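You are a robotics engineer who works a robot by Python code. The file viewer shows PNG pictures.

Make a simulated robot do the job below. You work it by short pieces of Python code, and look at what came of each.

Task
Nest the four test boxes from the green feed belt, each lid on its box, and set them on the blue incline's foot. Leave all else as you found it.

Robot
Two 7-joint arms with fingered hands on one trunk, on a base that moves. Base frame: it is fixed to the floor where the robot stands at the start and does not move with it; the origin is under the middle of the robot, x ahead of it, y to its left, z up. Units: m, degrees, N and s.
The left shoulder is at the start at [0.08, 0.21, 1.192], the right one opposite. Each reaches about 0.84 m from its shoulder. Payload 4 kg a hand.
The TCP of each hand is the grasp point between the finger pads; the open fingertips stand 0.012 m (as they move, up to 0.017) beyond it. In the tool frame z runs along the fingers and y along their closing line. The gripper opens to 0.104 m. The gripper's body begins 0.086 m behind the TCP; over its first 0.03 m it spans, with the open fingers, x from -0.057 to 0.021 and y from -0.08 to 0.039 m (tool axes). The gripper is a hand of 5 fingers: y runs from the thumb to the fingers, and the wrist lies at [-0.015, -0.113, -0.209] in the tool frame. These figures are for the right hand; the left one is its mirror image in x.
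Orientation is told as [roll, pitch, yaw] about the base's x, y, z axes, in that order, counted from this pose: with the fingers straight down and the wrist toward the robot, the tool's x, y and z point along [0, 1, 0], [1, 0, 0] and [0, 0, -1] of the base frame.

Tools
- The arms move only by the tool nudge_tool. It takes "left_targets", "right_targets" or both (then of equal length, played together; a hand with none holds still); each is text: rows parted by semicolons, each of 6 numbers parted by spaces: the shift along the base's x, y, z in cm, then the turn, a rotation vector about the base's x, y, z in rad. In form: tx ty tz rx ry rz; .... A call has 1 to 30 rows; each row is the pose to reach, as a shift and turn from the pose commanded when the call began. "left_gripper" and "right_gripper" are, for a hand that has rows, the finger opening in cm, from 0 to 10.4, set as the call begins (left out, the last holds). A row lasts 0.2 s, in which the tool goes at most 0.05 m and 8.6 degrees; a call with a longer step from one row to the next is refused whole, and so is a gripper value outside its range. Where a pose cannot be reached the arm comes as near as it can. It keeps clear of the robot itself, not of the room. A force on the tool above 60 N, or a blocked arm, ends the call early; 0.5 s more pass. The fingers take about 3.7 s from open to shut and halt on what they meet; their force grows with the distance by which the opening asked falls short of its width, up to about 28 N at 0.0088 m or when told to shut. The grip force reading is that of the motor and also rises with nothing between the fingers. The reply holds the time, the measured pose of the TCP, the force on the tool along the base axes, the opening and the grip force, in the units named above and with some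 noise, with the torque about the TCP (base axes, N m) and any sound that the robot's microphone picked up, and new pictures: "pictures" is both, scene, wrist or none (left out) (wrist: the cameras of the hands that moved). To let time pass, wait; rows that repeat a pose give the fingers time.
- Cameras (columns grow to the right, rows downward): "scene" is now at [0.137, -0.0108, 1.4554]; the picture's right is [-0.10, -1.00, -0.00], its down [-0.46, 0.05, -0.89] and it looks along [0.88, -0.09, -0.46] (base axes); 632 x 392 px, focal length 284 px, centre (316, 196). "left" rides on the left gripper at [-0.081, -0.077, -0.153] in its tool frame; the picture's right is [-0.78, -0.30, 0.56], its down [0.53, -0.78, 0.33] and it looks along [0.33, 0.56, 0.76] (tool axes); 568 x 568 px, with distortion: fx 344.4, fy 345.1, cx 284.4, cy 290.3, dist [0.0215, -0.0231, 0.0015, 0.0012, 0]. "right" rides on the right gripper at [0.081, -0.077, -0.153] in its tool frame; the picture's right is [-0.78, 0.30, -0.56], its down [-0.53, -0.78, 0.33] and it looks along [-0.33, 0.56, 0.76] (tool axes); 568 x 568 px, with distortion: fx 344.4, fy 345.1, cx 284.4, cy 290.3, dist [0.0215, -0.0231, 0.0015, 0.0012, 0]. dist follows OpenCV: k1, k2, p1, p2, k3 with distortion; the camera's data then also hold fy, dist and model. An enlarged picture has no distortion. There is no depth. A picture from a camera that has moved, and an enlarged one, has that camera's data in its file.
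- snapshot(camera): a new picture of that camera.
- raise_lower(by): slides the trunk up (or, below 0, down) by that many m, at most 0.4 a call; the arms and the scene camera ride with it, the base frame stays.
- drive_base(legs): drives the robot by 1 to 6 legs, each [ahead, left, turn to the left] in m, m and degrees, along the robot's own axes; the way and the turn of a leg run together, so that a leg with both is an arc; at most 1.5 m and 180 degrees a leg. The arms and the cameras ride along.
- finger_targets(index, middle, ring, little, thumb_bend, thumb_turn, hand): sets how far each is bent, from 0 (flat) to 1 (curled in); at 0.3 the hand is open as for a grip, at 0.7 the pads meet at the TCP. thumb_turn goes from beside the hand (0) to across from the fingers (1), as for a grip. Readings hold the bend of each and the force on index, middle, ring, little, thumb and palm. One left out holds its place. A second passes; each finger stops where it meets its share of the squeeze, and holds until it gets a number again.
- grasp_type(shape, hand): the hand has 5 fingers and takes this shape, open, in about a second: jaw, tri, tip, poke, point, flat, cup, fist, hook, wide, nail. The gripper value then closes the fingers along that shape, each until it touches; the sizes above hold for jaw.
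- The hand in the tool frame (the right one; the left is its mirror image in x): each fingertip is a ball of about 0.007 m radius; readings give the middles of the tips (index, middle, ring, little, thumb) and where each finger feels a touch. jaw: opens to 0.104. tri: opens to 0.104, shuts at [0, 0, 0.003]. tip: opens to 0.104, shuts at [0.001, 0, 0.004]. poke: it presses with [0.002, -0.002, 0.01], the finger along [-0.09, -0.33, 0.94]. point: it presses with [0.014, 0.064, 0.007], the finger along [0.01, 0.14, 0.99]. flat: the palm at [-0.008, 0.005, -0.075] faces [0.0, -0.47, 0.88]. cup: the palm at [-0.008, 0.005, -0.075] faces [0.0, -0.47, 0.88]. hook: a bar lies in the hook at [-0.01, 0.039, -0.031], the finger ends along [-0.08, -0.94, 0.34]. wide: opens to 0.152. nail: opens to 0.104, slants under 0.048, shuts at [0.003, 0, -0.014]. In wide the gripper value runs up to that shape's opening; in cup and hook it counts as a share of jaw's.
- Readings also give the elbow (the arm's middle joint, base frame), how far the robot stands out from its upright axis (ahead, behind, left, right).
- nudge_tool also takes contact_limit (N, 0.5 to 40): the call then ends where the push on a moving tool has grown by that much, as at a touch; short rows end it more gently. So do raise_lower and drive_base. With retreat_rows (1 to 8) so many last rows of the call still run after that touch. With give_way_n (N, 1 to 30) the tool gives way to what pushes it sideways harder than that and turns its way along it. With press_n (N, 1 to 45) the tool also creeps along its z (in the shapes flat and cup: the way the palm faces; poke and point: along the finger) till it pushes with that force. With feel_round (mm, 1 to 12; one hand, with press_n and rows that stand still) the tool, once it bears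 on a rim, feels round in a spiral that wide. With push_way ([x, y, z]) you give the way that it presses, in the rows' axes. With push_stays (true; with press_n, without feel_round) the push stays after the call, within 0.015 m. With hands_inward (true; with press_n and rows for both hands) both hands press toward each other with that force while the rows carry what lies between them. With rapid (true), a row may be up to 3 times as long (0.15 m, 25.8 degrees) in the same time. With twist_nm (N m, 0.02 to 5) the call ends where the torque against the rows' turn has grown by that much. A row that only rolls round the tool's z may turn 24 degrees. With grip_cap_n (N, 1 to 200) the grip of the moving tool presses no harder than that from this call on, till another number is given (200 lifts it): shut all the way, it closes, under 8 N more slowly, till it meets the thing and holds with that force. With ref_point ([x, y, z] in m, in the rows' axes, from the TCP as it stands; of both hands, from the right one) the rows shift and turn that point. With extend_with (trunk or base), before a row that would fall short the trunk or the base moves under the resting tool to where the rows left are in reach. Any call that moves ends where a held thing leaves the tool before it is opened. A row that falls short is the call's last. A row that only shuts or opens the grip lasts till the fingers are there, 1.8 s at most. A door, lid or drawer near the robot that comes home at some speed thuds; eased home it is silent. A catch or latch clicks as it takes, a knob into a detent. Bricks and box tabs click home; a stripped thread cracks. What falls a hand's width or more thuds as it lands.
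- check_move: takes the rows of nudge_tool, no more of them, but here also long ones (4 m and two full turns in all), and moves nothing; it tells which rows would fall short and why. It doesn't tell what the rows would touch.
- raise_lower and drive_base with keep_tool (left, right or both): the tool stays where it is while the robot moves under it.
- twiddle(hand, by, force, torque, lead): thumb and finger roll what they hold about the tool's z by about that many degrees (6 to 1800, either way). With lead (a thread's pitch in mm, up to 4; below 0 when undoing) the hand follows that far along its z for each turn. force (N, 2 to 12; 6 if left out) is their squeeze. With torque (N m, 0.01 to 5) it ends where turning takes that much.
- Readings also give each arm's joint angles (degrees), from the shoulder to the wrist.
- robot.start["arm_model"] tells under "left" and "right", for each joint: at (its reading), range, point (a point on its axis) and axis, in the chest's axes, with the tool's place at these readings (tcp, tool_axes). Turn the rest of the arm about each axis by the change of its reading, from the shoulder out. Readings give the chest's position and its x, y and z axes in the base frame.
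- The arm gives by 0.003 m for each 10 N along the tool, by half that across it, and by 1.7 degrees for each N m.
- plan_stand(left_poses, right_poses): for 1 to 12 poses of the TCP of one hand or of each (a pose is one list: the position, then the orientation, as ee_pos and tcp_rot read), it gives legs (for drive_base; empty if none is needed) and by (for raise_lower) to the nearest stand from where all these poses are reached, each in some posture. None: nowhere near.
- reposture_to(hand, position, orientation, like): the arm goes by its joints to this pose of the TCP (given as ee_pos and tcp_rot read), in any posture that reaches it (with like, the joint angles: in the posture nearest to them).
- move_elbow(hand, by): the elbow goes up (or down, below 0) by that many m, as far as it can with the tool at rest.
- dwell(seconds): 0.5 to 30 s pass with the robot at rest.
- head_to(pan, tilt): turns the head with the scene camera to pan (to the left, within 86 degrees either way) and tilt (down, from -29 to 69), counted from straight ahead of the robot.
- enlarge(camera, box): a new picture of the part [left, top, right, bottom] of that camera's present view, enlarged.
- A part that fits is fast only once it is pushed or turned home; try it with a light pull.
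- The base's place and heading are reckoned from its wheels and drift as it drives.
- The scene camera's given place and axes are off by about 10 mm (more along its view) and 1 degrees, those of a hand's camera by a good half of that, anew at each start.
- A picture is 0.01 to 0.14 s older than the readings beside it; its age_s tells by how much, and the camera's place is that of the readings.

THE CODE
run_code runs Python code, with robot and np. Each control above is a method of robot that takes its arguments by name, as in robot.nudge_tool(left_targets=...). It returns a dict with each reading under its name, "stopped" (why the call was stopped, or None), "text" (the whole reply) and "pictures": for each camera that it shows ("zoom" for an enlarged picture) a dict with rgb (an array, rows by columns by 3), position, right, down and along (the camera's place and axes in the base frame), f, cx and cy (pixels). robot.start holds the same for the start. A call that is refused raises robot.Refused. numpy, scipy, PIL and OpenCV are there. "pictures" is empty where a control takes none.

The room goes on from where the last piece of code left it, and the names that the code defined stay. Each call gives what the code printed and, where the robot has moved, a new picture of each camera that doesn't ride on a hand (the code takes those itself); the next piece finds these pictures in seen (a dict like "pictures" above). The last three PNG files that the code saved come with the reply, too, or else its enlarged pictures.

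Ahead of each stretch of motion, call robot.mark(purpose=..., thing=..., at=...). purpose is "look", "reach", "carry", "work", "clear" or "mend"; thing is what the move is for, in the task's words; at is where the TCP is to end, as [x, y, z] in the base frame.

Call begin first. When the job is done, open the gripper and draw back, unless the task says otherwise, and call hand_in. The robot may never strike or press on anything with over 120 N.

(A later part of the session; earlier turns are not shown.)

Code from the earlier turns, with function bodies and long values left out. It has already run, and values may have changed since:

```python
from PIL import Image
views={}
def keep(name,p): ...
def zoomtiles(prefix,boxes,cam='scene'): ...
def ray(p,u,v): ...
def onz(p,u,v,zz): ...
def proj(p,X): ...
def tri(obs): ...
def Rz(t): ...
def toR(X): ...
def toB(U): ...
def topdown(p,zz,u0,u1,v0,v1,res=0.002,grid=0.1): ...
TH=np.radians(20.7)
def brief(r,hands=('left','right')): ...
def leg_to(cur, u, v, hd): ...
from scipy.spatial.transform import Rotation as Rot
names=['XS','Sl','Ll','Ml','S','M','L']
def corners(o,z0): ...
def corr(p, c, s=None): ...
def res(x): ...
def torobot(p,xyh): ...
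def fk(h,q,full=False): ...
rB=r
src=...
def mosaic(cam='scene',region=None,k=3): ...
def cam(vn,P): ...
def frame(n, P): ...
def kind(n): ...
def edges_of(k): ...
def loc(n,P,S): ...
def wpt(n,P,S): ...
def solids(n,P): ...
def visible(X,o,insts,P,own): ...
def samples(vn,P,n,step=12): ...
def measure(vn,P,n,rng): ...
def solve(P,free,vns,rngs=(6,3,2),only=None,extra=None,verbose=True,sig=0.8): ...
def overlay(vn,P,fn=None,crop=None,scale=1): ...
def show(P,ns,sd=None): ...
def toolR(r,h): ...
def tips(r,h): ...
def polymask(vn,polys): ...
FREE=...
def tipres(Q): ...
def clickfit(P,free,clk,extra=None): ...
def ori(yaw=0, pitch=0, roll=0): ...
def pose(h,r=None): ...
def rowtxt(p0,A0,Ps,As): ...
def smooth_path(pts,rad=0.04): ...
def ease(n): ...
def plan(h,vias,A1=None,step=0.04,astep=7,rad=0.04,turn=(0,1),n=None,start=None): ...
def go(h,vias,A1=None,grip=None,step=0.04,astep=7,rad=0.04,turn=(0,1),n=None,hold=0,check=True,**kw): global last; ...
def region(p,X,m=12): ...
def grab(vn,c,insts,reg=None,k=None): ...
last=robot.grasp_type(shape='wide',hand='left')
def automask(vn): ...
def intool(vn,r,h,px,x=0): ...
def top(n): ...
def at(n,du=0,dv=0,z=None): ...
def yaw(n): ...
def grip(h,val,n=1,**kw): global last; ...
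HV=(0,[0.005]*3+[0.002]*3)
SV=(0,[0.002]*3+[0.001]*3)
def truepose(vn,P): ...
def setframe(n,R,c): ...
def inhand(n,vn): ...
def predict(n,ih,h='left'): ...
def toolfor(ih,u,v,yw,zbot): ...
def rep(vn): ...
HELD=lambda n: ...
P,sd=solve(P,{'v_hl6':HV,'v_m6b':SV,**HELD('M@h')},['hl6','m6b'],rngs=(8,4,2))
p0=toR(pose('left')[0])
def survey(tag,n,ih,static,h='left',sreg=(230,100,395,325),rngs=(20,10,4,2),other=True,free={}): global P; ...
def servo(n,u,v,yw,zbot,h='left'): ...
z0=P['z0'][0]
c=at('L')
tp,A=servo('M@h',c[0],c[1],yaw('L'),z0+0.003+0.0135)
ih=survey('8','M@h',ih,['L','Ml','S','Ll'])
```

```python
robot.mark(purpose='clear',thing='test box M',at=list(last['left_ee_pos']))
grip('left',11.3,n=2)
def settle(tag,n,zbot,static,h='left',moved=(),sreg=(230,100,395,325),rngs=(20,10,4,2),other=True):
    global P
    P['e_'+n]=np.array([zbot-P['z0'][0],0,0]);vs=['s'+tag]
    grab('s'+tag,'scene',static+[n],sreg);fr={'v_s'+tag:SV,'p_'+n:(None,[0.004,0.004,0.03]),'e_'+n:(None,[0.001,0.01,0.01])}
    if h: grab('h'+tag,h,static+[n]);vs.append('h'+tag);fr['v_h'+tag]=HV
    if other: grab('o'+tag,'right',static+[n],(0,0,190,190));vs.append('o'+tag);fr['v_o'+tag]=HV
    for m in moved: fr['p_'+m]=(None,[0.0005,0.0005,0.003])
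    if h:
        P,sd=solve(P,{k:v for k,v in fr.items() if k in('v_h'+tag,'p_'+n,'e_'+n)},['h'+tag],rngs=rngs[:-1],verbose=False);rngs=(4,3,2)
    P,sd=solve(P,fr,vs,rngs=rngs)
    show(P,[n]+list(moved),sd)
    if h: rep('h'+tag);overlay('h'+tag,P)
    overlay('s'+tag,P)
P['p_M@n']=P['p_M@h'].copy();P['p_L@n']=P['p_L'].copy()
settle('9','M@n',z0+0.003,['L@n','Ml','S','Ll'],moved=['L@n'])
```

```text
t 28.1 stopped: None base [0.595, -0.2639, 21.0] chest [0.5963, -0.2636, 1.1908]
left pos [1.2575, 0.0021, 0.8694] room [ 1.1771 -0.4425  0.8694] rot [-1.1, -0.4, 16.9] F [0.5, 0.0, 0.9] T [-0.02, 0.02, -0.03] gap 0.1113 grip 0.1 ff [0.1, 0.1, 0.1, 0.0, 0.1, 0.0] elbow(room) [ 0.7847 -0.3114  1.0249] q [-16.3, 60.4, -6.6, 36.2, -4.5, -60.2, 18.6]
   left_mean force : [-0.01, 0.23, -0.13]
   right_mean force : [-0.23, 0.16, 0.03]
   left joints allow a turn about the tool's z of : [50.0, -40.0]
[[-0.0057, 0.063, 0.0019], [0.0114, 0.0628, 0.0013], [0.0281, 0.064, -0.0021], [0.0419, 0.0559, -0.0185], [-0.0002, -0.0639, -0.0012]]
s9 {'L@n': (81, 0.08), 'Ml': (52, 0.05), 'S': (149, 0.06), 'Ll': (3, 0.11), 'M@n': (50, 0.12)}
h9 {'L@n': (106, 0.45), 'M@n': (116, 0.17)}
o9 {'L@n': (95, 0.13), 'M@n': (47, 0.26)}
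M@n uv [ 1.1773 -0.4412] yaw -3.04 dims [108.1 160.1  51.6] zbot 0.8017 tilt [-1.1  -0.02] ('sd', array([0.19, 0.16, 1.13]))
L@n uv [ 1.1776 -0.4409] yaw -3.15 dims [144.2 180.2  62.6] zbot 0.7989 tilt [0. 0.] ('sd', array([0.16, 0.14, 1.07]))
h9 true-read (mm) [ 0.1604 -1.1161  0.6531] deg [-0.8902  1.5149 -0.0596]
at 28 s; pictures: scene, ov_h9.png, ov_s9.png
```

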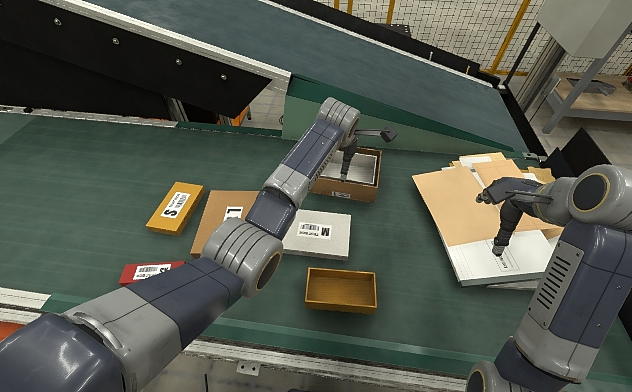

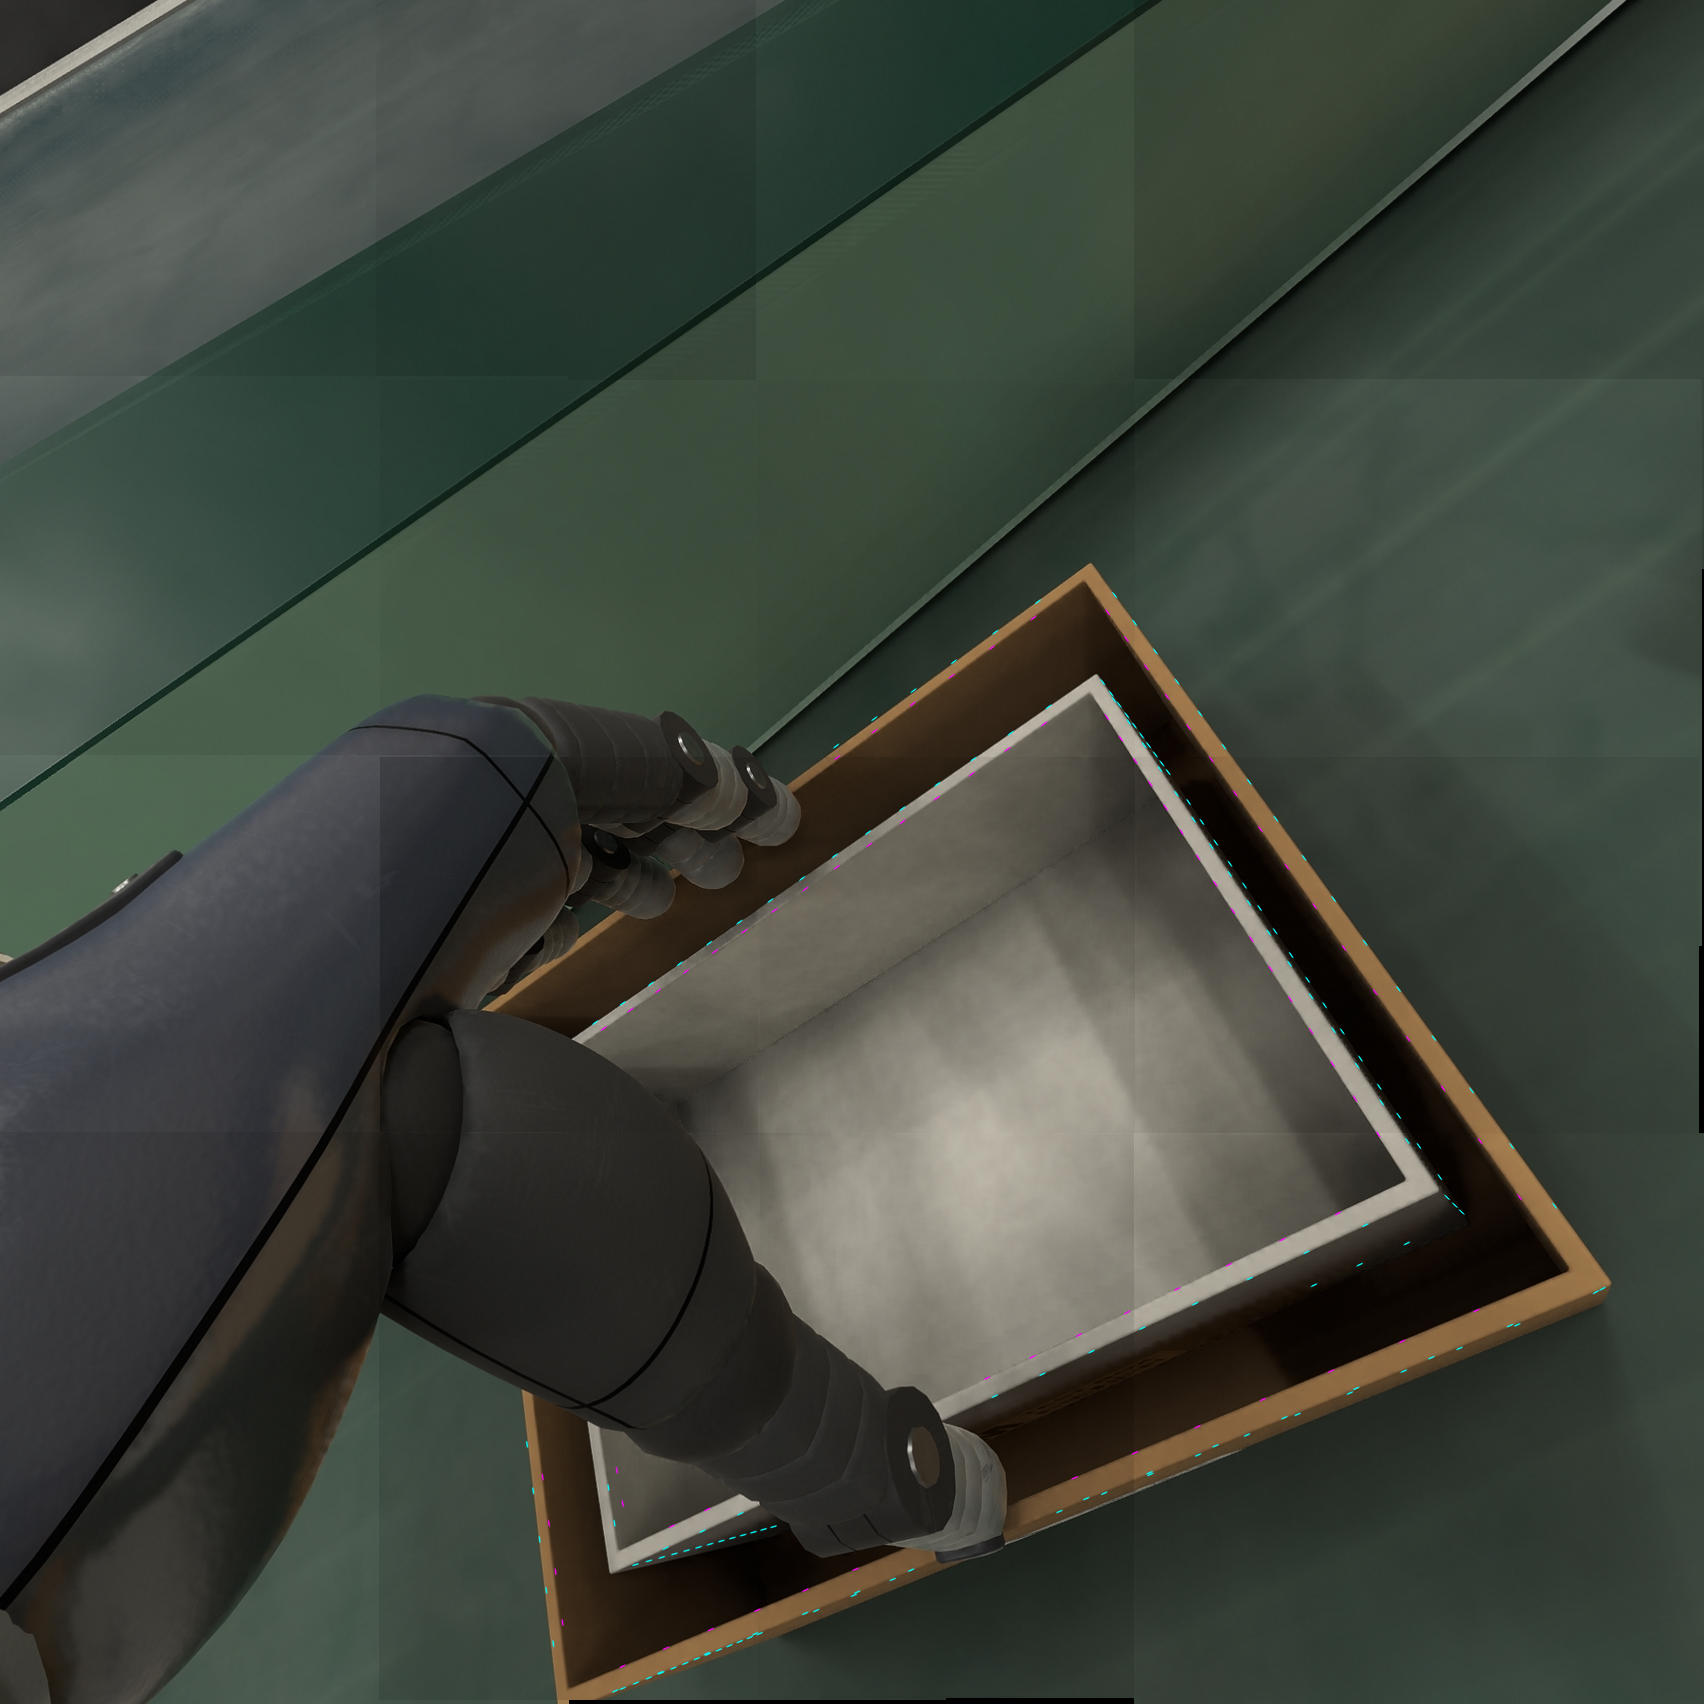

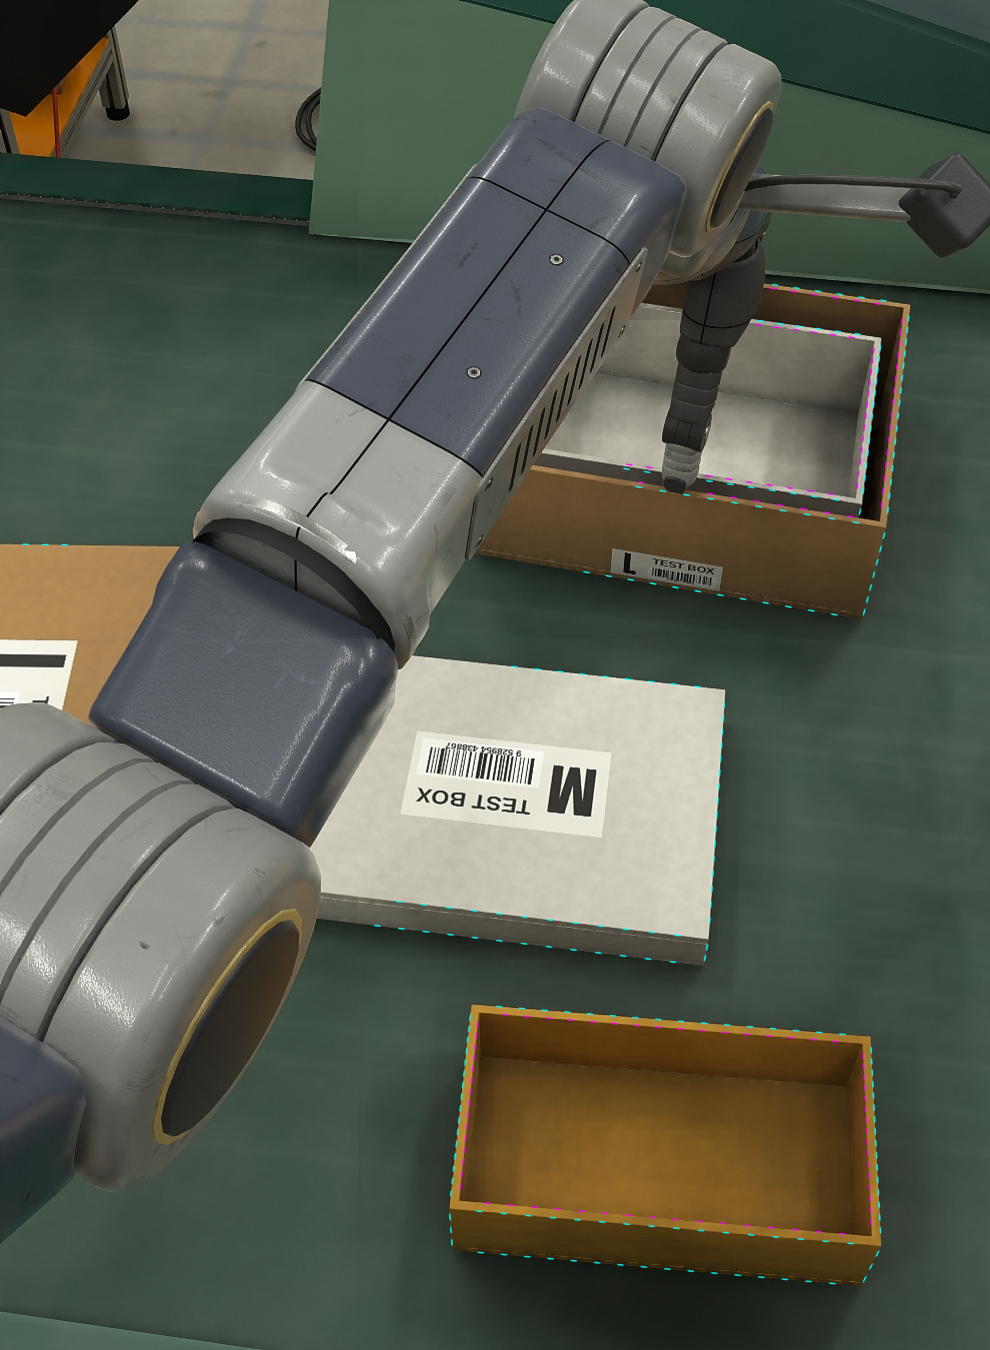

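```python
src2=src[src.index('def solve'):src.index('def overlay')].replace("    for rng in rngs:\n","    for rng in rngs:\n        sig=max(0.8,rng/2.5)\n")
exec(src2)
P['v_h9']=P['v_h8'].copy();P['e_M@n']=np.array([0.003,0,0]);P['p_M@n']=P['p_L'].copy();P['p_L@n']=P['p_L'].copy();P['v_s9']=P['v_s8'].copy();P['v_o9']=P['v_o8'].copy()
P,sd=solve(P,{'v_h9':HV,'v_s9':SV,'v_o9':HV,'p_M@n':(None,[0.004,0.004,0.03]),'e_M@n':(None,[0.001,0.003,0.003]),'p_L@n':(None,[0.0005,0.0005,0.003])},['h9','s9','o9'],rngs=(8,5,3,2))
show(P,['L@n','M@n']);rep('h9')
g=at('S',0,-0.001,top('S')+0.022)
p0=toR(pose('left')[0])
robot.mark(purpose='reach',thing='test box S',at=toB(at('S')).tolist())
go('left',[p0+[0,0,0.04],[g[0]+0.03,g[1],0.905],g],ori(yaw('S')),grip=9.0,rad=0.035,turn=(0.1,0.9),hold=1)
def look(tag,insts,h='left',init=None,rngs=(25,15,8,4,2)):
    global P
    grab('h'+tag,h,insts);P['v_h'+tag]=np.zeros(6) if init is None else P['v_'+init].copy()
    P,sd=solve(P,{'v_h'+tag:(0,[0.003]*3+[0.002]*3)},['h'+tag],rngs=rngs);rep('h'+tag);overlay('h'+tag,P)
look('10',['S','Ml','L@n']);print(last['left_fingertips'])
```

```text
h9 {'L@n': (106, 0.18), 'M@n': (135, 0.1)}
s9 {'L@n': (81, 0.03), 'Ml': (52, 0.06), 'S': (149, 0.06), 'Ll': (3, 0.08), 'M@n': (51, 0.08)}
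o9 {'L@n': (95, 0.08), 'M@n': (47, 0.12)}
L@n uv [ 1.1776 -0.4409] yaw -3.14 dims [144.2 180.2  62.6] zbot 0.7989 tilt [0. 0.] 
M@n uv [ 1.1771 -0.4402] yaw -3.02 dims [108.1 160.1  51.6] zbot 0.8030 tilt [-0.02 -0.03] 
h9 true-read (mm) [-0.0152 -1.3317 -0.0834] deg [ 0.1307 -0.0479 -0.043 ]
t 31.7 stopped: None base [0.595, -0.2639, 21.0] chest [0.5955, -0.2632, 1.1914]
left pos [0.9496, -0.1366, 0.8615] room [ 0.84   -0.4634  0.8615] rot [-0.1, -0.1, 25.3] F [0.2, -0.4, 0.1] T [0.02, 0.03, -0.01] gap 0.0881 grip 0.1 ff [0.0, 0.0, 0.0, 0.0, 0.0, 0.1] elbow(room) [ 0.5766 -0.2632  0.8956] q [-33.1, 11.4, -18.2, 111.7, -26.8, -98.8, 46.1]
   left joints allow a turn about the tool's z of : [260.0, -30.0]
h10 {'S': (117, 0.13), 'Ml': (62, 0.04), 'L@n': (179, 0.09)}
h10 true-read (mm) [-0.6629 -0.7902 -0.492 ] deg [ 0.0869  0.1108 -0.0327]
[[-0.006, 0.0513, 0.0043], [0.0115, 0.0519, 0.0042], [0.0282, 0.0536, 0.0], [0.0431, 0.0508, -0.0157], [-0.0003, -0.0523, 0.0028]]
at 32 s; pictures: scene, ov_h10.png
```

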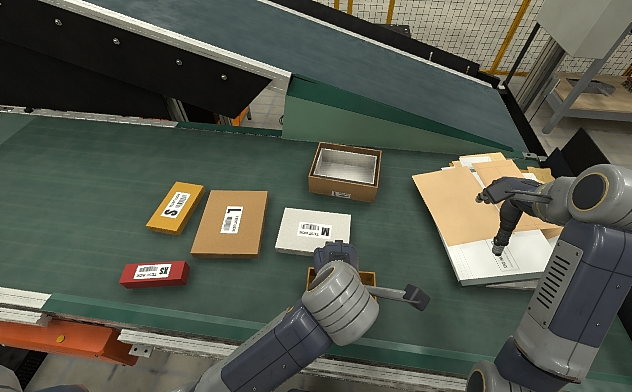

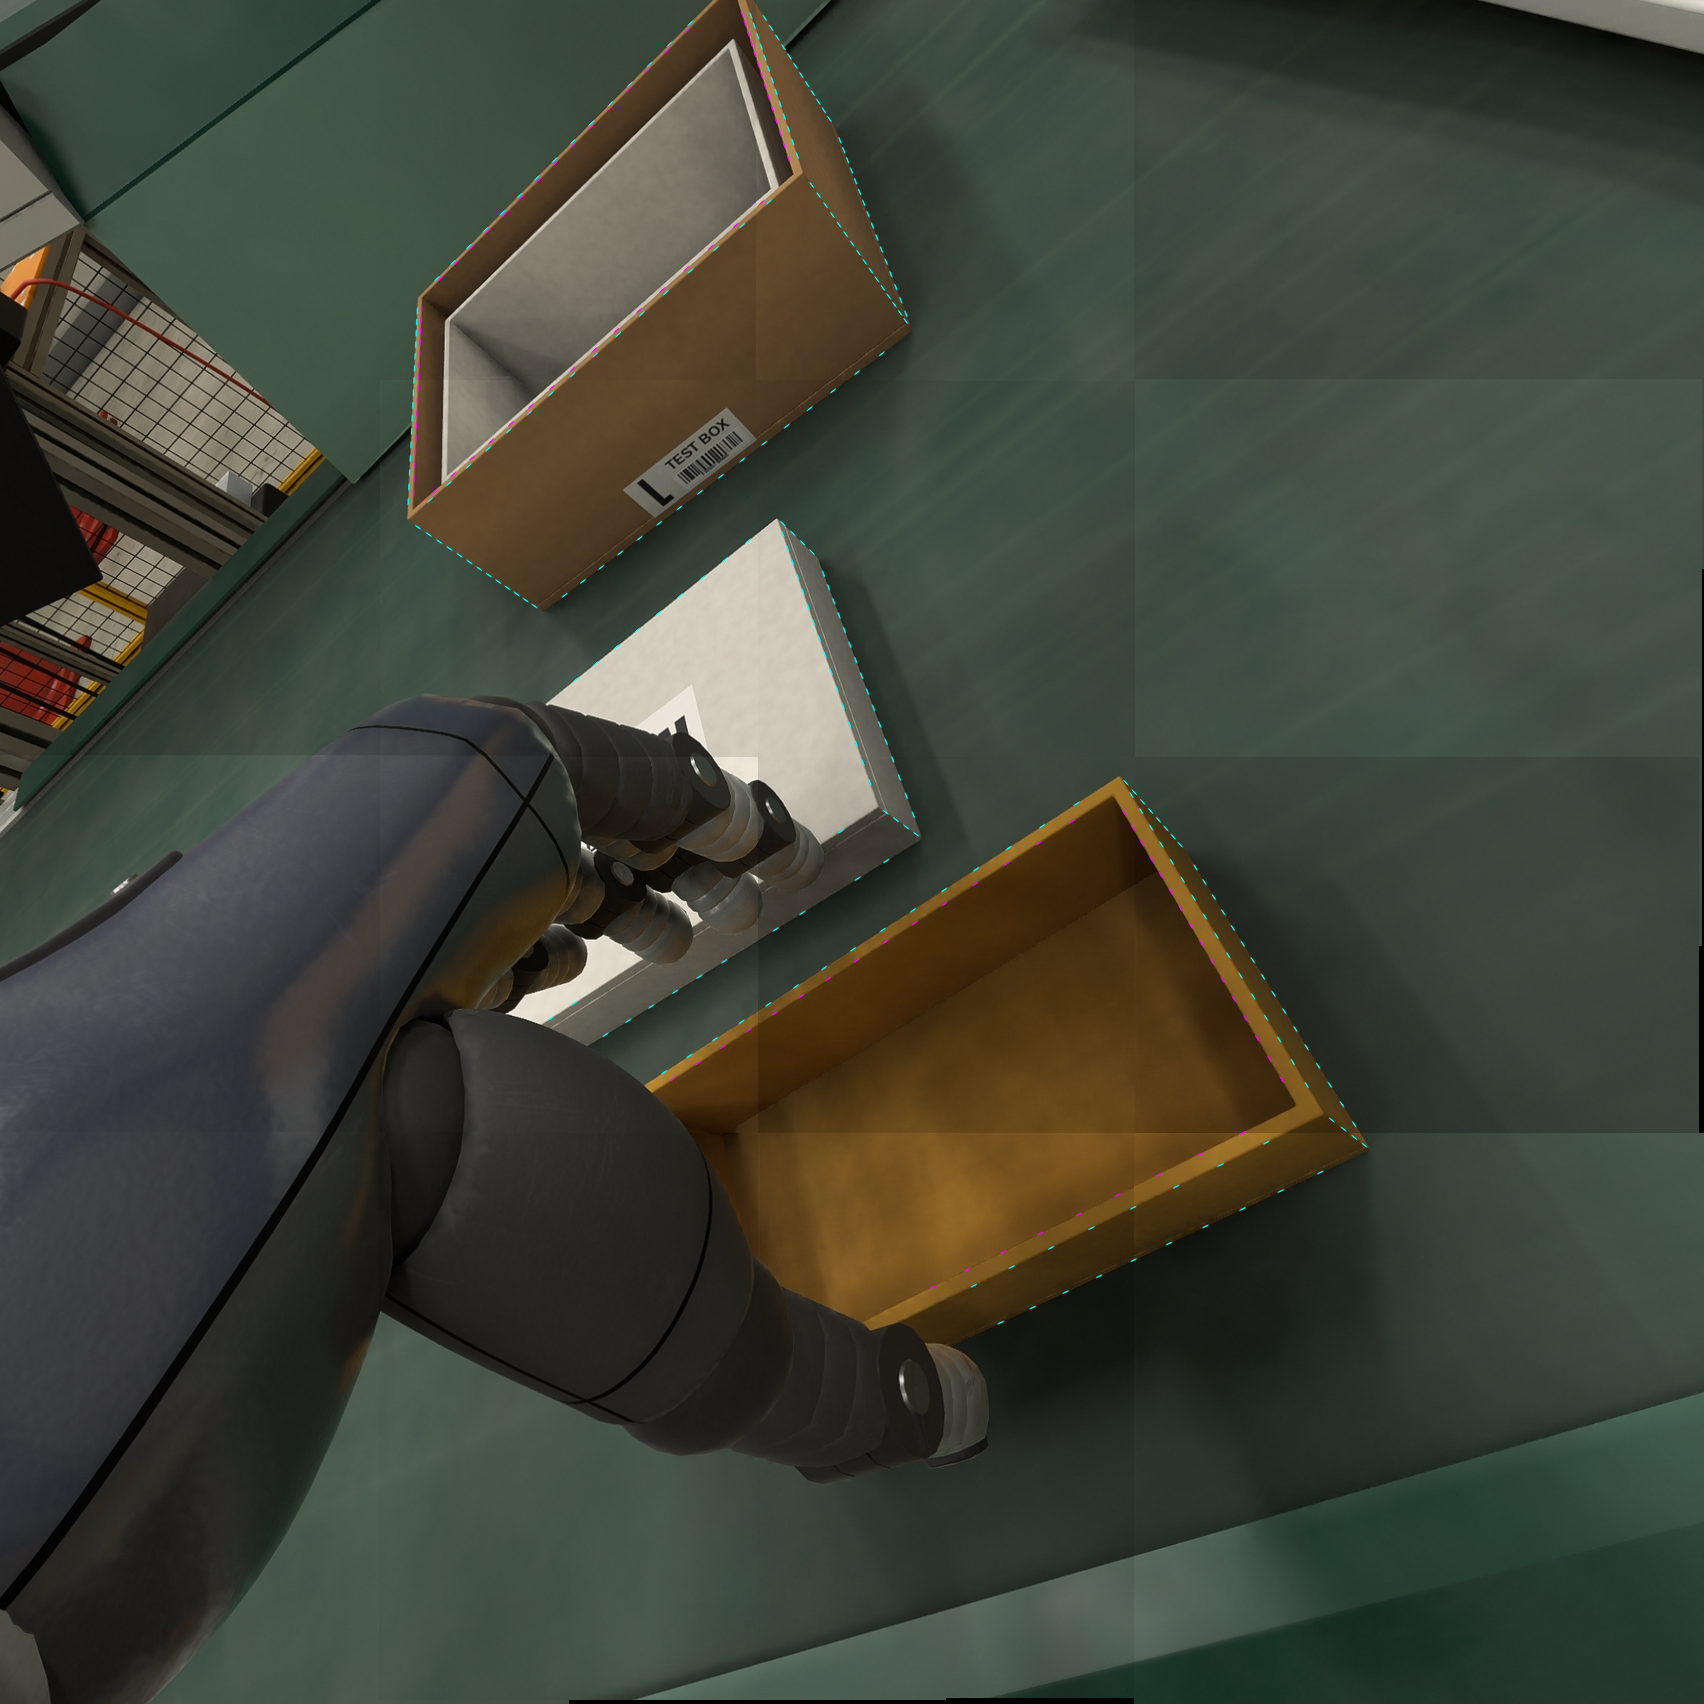

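```python
grab('s10','scene',['L@n','M@n','Ml','Ll','Sl','XS'],(110,125,395,300))
# tips in the tool frame -> use the camera's true pose
tipo=[('hl4',rB,'left',[(778,828),(719,872),(651,902)]),('hr4',rB,'right',[(929,817),(989,862),(1061,895)]),('hl5',views['hl5']['r'],'left',[(738,770),(681,815),(615,845)]),('h9',views['h9']['r'],'left',[(766,812),(709,854),(640,884)]),('h10',views['h10']['r'],'left',[(789,856),(727,901),(657,929)])]
def tipres2(Q):
    out=[((proj(corr(views[vn],Q['cam_'+h]),tips(r,h)[:3])-q)/4).ravel() for vn,r,h,q in tipo]
    p0,A=truepose('h7',Q);R,c=frame('M@7',Q);d=Q['d_M']
    T=(np.array([[-0.007,0.0537,-0.005],[0.0107,0.0538,0.0027],[0.0275,0.0539,-0.0003],[-0.0003,-0.0522,-0.0049]])@A.T+p0-c)@R
    out+=[(T[[0,3],2]-d[2]+0.0002)/0.0005,(T[:,0]-np.array([1,1,1,-1])*(d[0]/2-np.array([.0005,.0003,.0003,.0009])))/0.0005]
    return np.concatenate(out)
for vn in ('h7','s7','o7'): views[vn]['insts']=['L','Ml','S','Ll','M@7']
P['p_M@7']=np.array([1.1773,-0.442,np.radians(-2.97)]);P['e_M@7']=np.array([0.8715-z0,np.radians(1.36),0.001])
CAL=['m0b','m3b','m4b','hl4','hr4','hl5','h7','s7','o7','h9','s9','h10','s10']
F3={k:v for k,v in FREE.items() if not k.startswith('v_')}
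for vn in CAL: F3['v_'+vn]=(0,[0.0007]*3+[0.0005]*3) if views[vn]['cam']=='scene' else (0,[0.0015]*3+[0.0009]*3)
F3.update(HELD('M@7'));F3.update(HELD('M@n'));F3['p_L@n']=(None,[1,1,1])
print(tipres2(P).round(1))
P2,sd=solve(P,F3,CAL,rngs=(2,),extra=tipres2)
show(P2,names+['L@n','M@n'])
for k in ('z0','wall','cam_scene','cam_left','cam_right'): print(k,P2[k]*1000,sd[k]*1000)
print(tipres2(P2).round(1))
Pold=P;P=P2
for vn in ('hl5','h7','h9','h10'): rep(vn)
```

```text
[-0.1  1.5 -0.2  0.2  0.7 -0.3 -0.6  1.2  0.7  0.3 -0.6  1.5  0.1 -1.2  0.2 -0.5  0.3  0.3  2.  -0.5  1.  -0.3  1.6  0.   1.8  1.   1.5  0.2  1.3  0.2  7.2
  5.4 -1.8 -1.7 -1.3 -0.2]
m0b {'XS': (74, 0.11), 'Sl': (84, 0.07), 'Ll': (100, 0.04), 'Ml': (78, 0.02), 'S': (127, 0.04), 'M': (125, 0.12), 'L': (139, 0.06)}
m3b {'XS': (70, 0.13), 'Sl': (77, 0.05), 'Ll': (99, 0.05), 'Ml': (62, 0.07), 'S': (127, 0.08), 'M': (125, 0.1), 'L': (124, 0.08)}
m4b {'Sl': (96, 0.04), 'Ll': (59, 0.05), 'Ml': (84, 0.04), 'S': (149, 0.06), 'M': (155, 0.08), 'L': (156, 0.05)}
hl4 {'XS': (45, 0.16), 'Ll': (63, 0.07), 'Ml': (87, 0.06), 'S': (112, 0.09), 'M': (151, 0.11), 'L': (108, 0.08)}
hr4 {'L': (92, 0.09)}
hl5 {'M': (124, 0.16), 'L': (43, 0.12)}
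h7 {'L': (116, 0.22), 'M@7': (129, 0.18)}
s7 {'L': (64, 0.11), 'Ml': (54, 0.06), 'S': (149, 0.06), 'M@7': (67, 0.19)}
o7 {'L': (89, 0.13), 'M@7': (43, 0.2)}
h9 {'L@n': (106, 0.15), 'M@n': (135, 0.1)}
s9 {'L@n': (81, 0.05), 'Ml': (52, 0.05), 'S': (149, 0.06), 'Ll': (3, 0.04), 'M@n': (51, 0.07)}
h10 {'S': (117, 0.1), 'Ml': (62, 0.05), 'L@n': (180, 0.09)}
s10 {'L@n': (158, 0.05), 'M@n': (114, 0.07), 'Ml': (59, 0.04), 'Ll': (101, 0.08), 'Sl': (97, 0.04), 'XS': (85, 0.1)}
XS uv [ 0.8096 -0.0662] yaw 13.26 dims [ 41.6 125.4  32. ] zbot 0.8009 tilt [0. 0.] 
Sl uv [ 0.9932 -0.0223] yaw -1.71 dims [148.   80.1  21.5] zbot 0.8009 tilt [0. 0.] 
Ll uv [ 0.9724 -0.1803] yaw 8.42 dims [187.9 151.9  21.4] zbot 0.8009 tilt [0. 0.] 
Ml uv [ 0.9741 -0.3867] yaw 1.68 dims [116.1 168.   21.5] zbot 0.8009 tilt [0. 0.] 
S uv [ 0.839  -0.4637] yaw 4.43 dims [ 71.8 139.7  40.4] zbot 0.8009 tilt [0. 0.] 
M uv [ 1.2118 -0.2259] yaw 0.86 dims [107.6 159.7  51.3] zbot 0.8009 tilt [0. 0.] 
L uv [ 1.1768 -0.4414] yaw -3.14 dims [143.8 179.7  62.3] zbot 0.8009 tilt [0. 0.] 
L@n uv [ 1.176  -0.4414] yaw -3.14 dims [143.8 179.7  62.3] zbot 0.8009 tilt [0. 0.] 
M@n uv [ 1.1755 -0.4407] yaw -3.03 dims [107.6 159.7  51.3] zbot 0.8050 tilt [-0.07 -0.09] 
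z0 [800.8518] [0.5242]
wall [2.8782] [0.0104]
cam_scene [ -1.6348  -6.2304 -15.8424   6.9154  -8.2293  29.4707] [0.4888 1.0362 0.9156 0.9015 0.5559 0.9789]
cam_left [ 2.9727  3.5779 -1.2075  3.6425 -4.0549 -1.1213] [1.0144 0.8734 1.1657 0.3048 0.3112 0.3914]
cam_right [ -2.9186 -10.0427  -4.4786  -0.9731  -0.2244   9.7904] [1.5144 1.5981 1.7119 0.572  0.4979 0.9274]
[-0.6  2.2 -0.5  0.8  0.5  0.3 -0.4  0.6  0.8 -0.3 -0.6  0.9 -0.3 -0.3 -0.   0.3  0.2  1.   1.5  0.3  0.7  0.4  1.4  0.7  1.3  1.7  1.2  0.8  1.1  0.7  3.2
  1.3  1.   1.1  1.4  1.7]
hl5 true-read (mm) [-0.1576  0.1655 -0.2784] deg [ 0.0137  0.003  -0.0269]
h7 true-read (mm) [-0.4396 -1.6446  1.2291] deg [-0.0636 -0.0263  0.0198]
h9 true-read (mm) [-0.4216 -0.3413 -0.2888] deg [ 0.055  -0.049  -0.0285]
h10 true-read (mm) [-0.222   0.5439 -0.6185] deg [ 0.0499  0.0774 -0.0245]
at 32 s; pictures: 368_zoom.png, 369_zoom.png, 370_zoom.png
```

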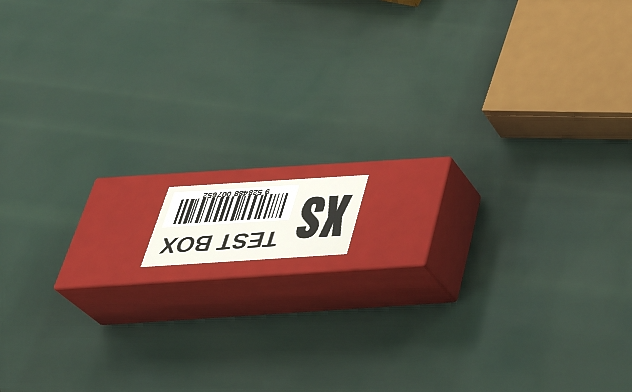

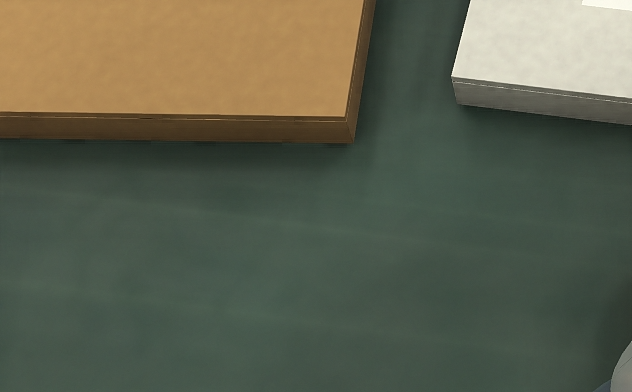

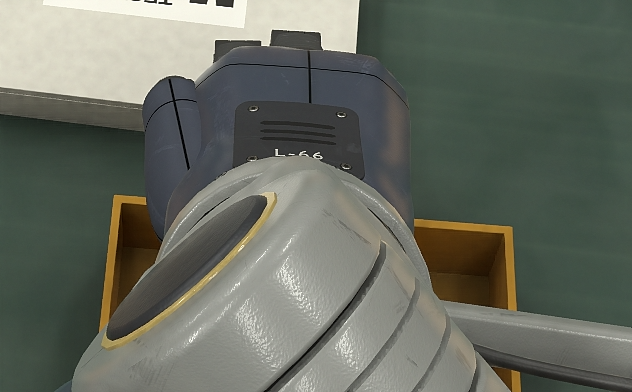

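```python
z0=P['z0'][0]
def toread(vn,X,A):
    p,At=truepose(vn,P);p0,A0=pose(views[vn]['cam'],views[vn]['r']);return np.array(X)-toR(p-p0),A0@At.T@A
g,A=toread('h10',at('S',0,-0.003,top('S')+0.000),ori(yaw('S')))
go('left',[g],A,grip=8.0,step=0.01)
grip('left',6.2,n=3,grip_cap_n=9)
grab('h11','left',['S@h','Ml','L@n']);P['p_S@h']=P['p_S'].copy();P['e_S@h']=np.zeros(3);P['v_h11']=P['v_h10'].copy()
P,sd=solve(P,{'v_h11':(0,[0.003]*3+[0.002]*3),**HELD('S@h')},['h11'],rngs=(20,12,6,3,2));show(P,['S@h']);rep('h11')
ih=inhand('S@h','h11');print(ih[1]);overlay('h11',P)
```

```text
t 32.5 stopped: None base [0.595, -0.2639, 21.0] chest [0.5955, -0.2632, 1.1914]
left pos [0.9499, -0.1397, 0.8424] room [ 0.8392 -0.4664  0.8424] rot [-0.1, -0.2, 25.2] F [0.0, 0.8, 0.4] T [0.01, 0.01, 0.03] gap 0.0798 grip 0.0 ff [0.0, 0.0, 0.0, 0.0, 0.1, 0.0] elbow(room) [ 0.5676 -0.2572  0.8929] q [-33.1, 9.2, -18.4, 109.5, -27.3, -94.9, 48.1]
   left joints allow a turn about the tool's z of : [260.0, -160.0]
t 33.9 stopped: None base [0.595, -0.2639, 21.0] chest [0.5955, -0.2632, 1.1914]
left pos [0.9499, -0.1395, 0.8426] room [ 0.8393 -0.4663  0.8426] rot [-0.1, -0.1, 25.3] F [0.5, 0.2, 0.5] T [0.0, 0.02, -0.01] gap 0.0668 grip 8.9 ff [5.1, 2.4, 1.4, 0.1, 8.5, 0.0] elbow(room) [ 0.5688 -0.2559  0.891 ] q [-33.1, 9.2, -18.4, 109.5, -27.3, -94.9, 48.1]
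   left_mean force : [0.06, -0.15, 0.11]
   left_touch : [[-0.0053, 0.0357, 0.0038], [0.0109, 0.036, 0.0039], [0.0272, 0.0352, 0.001], None, [-0.0003, -0.0346, 0.003]]
   right_mean force : [0.01, 0.03, -0.16]
   left joints allow a turn about the tool's z of : [260.0, -160.0]
[[-0.006, 0.0414, 0.0036], [0.0115, 0.041, 0.0041], [0.0286, 0.041, -0.0005], [0.0419, 0.0382, -0.0132], [-0.0004, -0.0409, 0.0029]]
h11 {'S@h': (93, 0.16), 'Ml': (53, 0.04), 'L@n': (176, 0.1)}
S@h uv [ 0.8393 -0.4636] yaw 5.35 dims [ 71.8 139.7  40.4] zbot 0.7992 tilt [-0.1   0.23] 
h11 true-read (mm) [ 0.6732 -0.412  -0.4985] deg [ 0.0456 -0.0209 -0.0146]
[ 0.0032 -0.0005  0.0429]
at 34 s; pictures: scene, ov_h11.png
```

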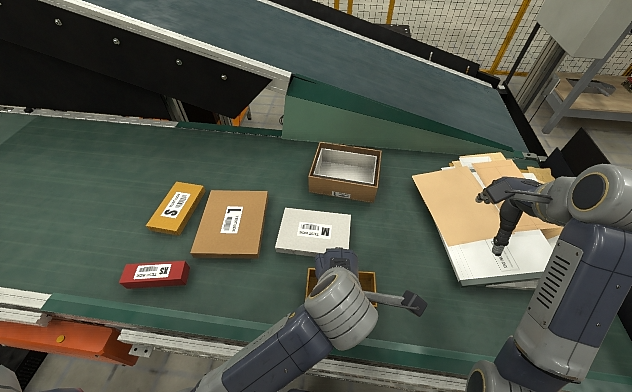

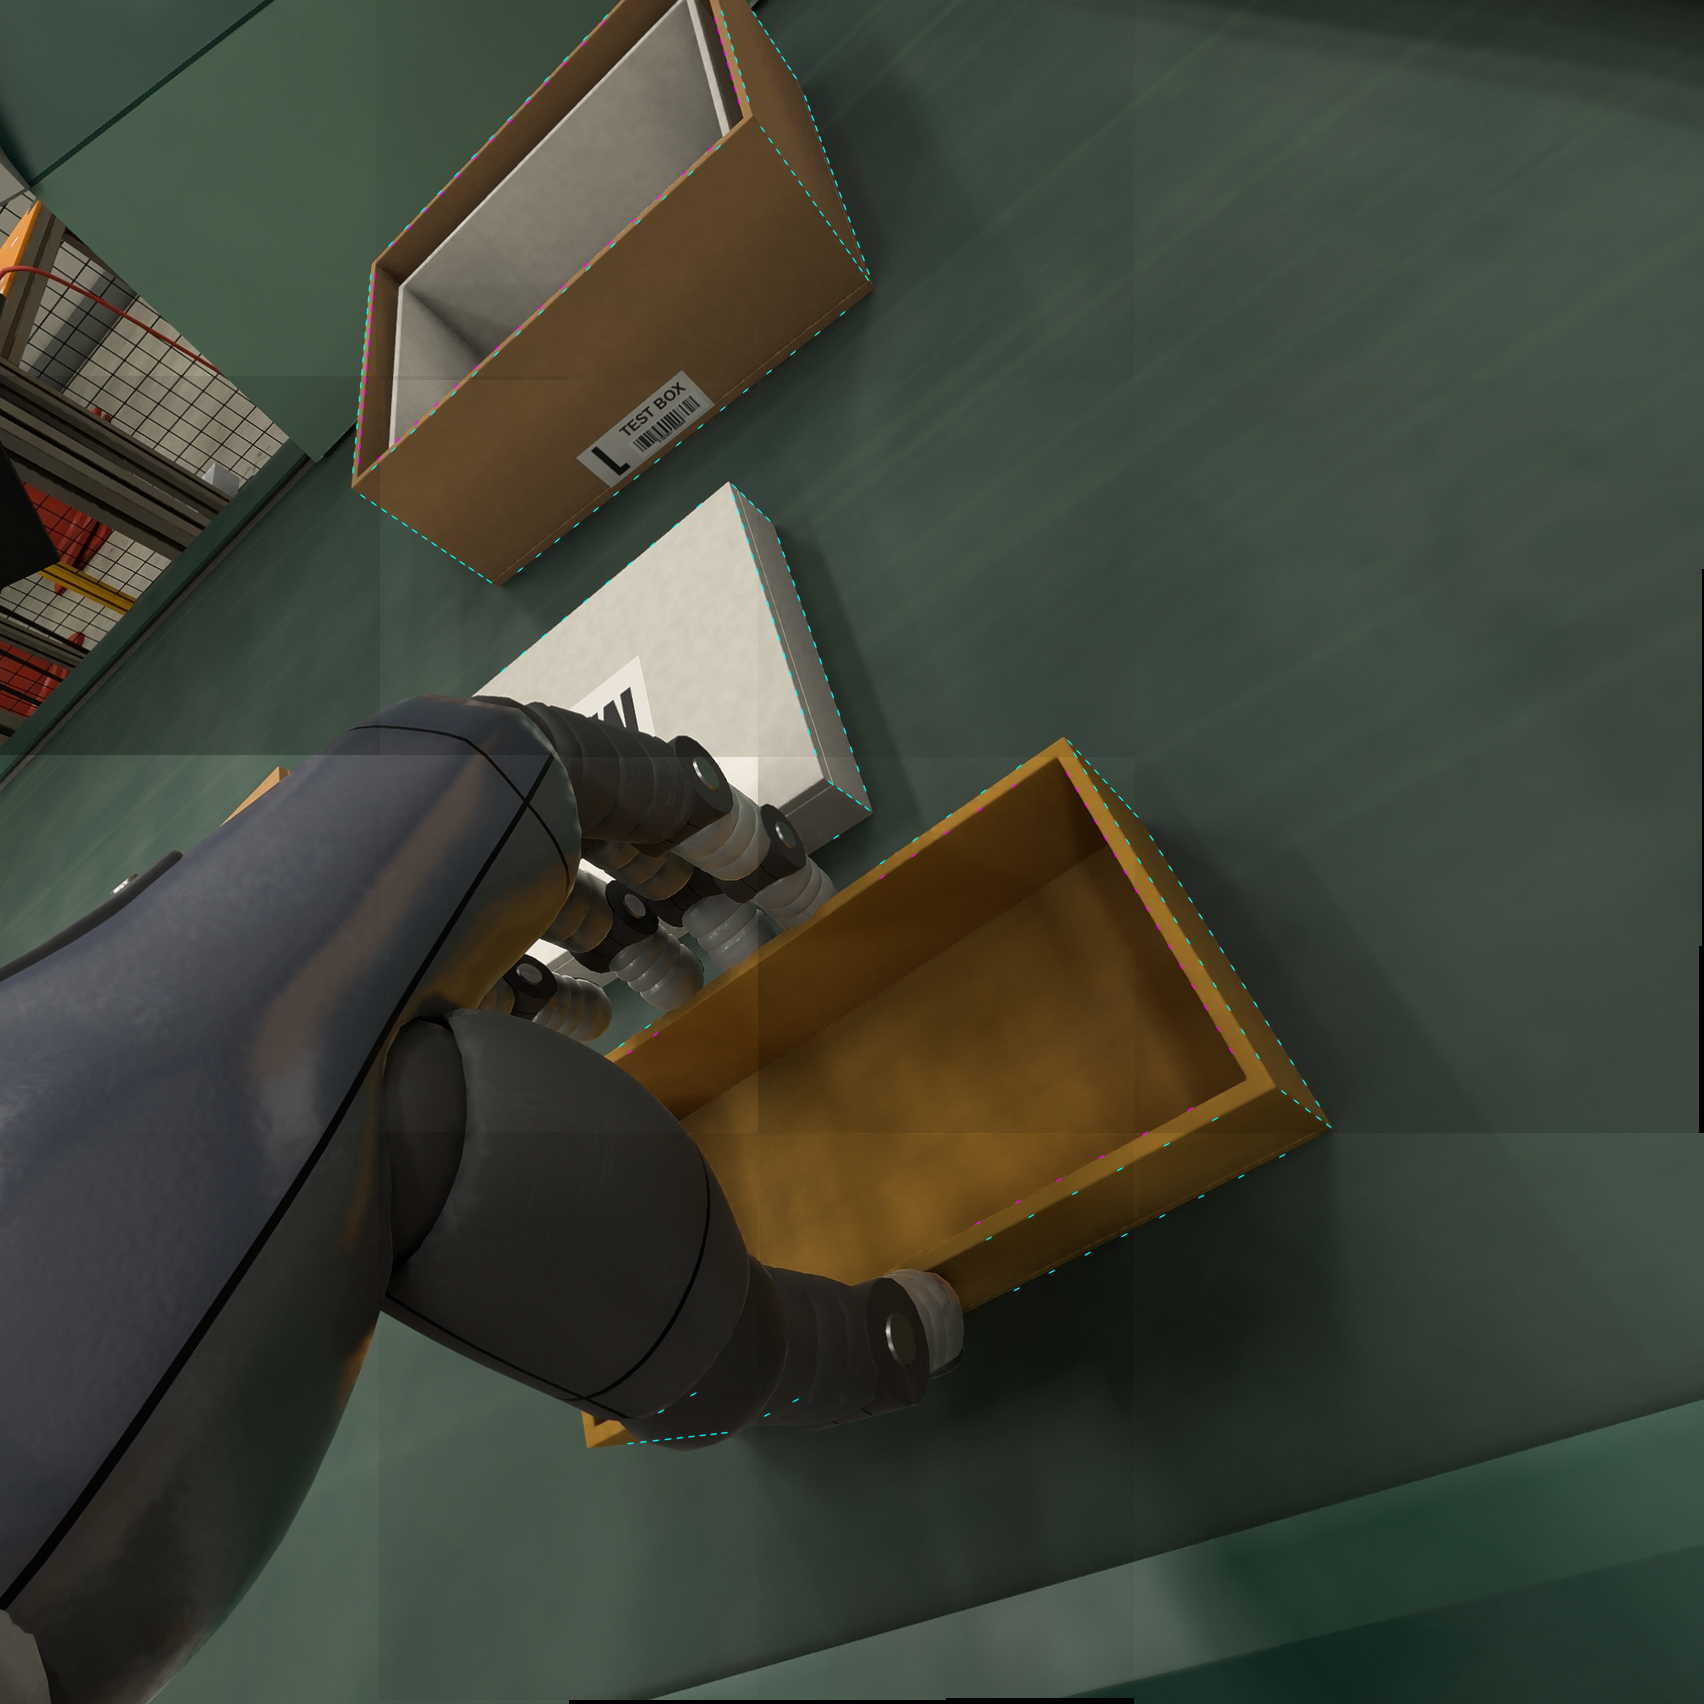

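```python
def survey(tag,n,ih,static,h='left',sreg=(230,100,395,290),rngs=(20,12,6,3),other=True,free={},init=None):
    global P
    vs=['h'+tag,'s'+tag]
    grab('h'+tag,h,static+[n]);grab('s'+tag,'scene',static+[n],sreg)
    P['v_h'+tag]=P['v_'+init].copy() if init else np.zeros(6)
    p0,A=truepose('h'+tag,P);setframe(n,A@ih[0],A@ih[1]+p0)
    fr={'v_h'+tag:HV,'v_s'+tag:SV,**HELD(n),**free}
    if other:
        grab('o'+tag,'right',static+[n],(0,0,190,190));vs.append('o'+tag);fr['v_o'+tag]=HV
    P,sd=solve(P,{k:v for k,v in fr.items() if k in('v_h'+tag,'p_'+n,'e_'+n)},vs[:1],rngs=rngs,verbose=False)
    P,sd=solve(P,fr,vs,rngs=(4,3,2))
    show(P,[n]+[k[2:] for k in free]);rep('h'+tag);ih=inhand(n,'h'+tag);print('in hand',ih[1],'top z in tool',ih[1][2]-P['d_'+kind(n)][2]);small('h'+tag);small('s'+tag);return ih
def small(vn,w=1000):
    overlay(vn,P);im=Image.open('ov_'+vn+'.png')
    if views[vn]['cam']=='left' and im.size[0]>1600: im.crop((400,500,1704,1704)).save('ov_'+vn+'.png')
HV=(0,[0.003]*3+[0.0015]*3)
c=at('M@n');tp,A=toolfor(ih,c[0],c[1],yaw('M@n'),top('L')+0.006)
p0=toR(pose('left')[0])
robot.mark(purpose='carry',thing='test box S into test box M',at=toB([tp[0],tp[1],0.866]).tolist())
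go('left',[[p0[0],p0[1],0.885],[tp[0]-0.14,tp[1],tp[2]+0.02],[tp[0],tp[1],tp[2]+0.018],tp],A,step=0.035,rad=0.035,turn=(0.2,0.9),hold=1)
ih=survey('12','S@h',ih,['L@n','M@n','Ml'],init='h7');show(P,['M@n'])
```

```text
t 37.3 stopped: None base [0.595, -0.2639, 21.0] chest [0.5976, -0.2623, 1.1924]
left pos [1.2588, 0.0016, 0.9112] room [ 1.1781 -0.4435  0.9112] rot [0.2, -0.2, 16.9] F [0.9, -0.3, -1.0] T [-0.01, -0.03, 0.0] gap 0.0657 grip 8.7 ff [5.1, 2.4, 1.3, 0.0, 8.8, 0.1] elbow(room) [ 0.7926 -0.3199  1.0397] q [-17.0, 63.6, -6.1, 38.6, -5.6, -66.2, 18.0]
   left_touch : [[-0.0057, 0.0356, 0.0036], [0.0113, 0.036, 0.0041], [0.0283, 0.0362, 0.0005], None, [-0.0001, -0.0351, 0.0032]]
   left joints allow a turn about the tool's z of : [50.0, -40.0]
h12 {'L@n': (105, 0.14), 'M@n': (99, 0.14), 'S@h': (90, 0.25)}
s12 {'L@n': (76, 0.06), 'M@n': (44, 0.07), 'Ml': (52, 0.06), 'S@h': (56, 0.17)}
o12 {'L@n': (94, 0.12), 'M@n': (43, 0.3), 'S@h': (37, 0.09)}
S@h uv [ 1.1766 -0.4422] yaw -3.05 dims [ 71.8 139.7  40.4] zbot 0.8703 tilt [ 0.14 -0.36] 
h12 true-read (mm) [-0.486   0.5975  0.3332] deg [ 0.0391 -0.0867  0.0064]
in hand [ 0.0004 -0.0013  0.0412] top z in tool 0.0007782362153657962
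M@n uv [ 1.1755 -0.4407] yaw -3.03 dims [107.6 159.7  51.3] zbot 0.8050 tilt [-0.07 -0.09]
at 37 s; pictures: scene, ov_h12.png, ov_s12.png
```

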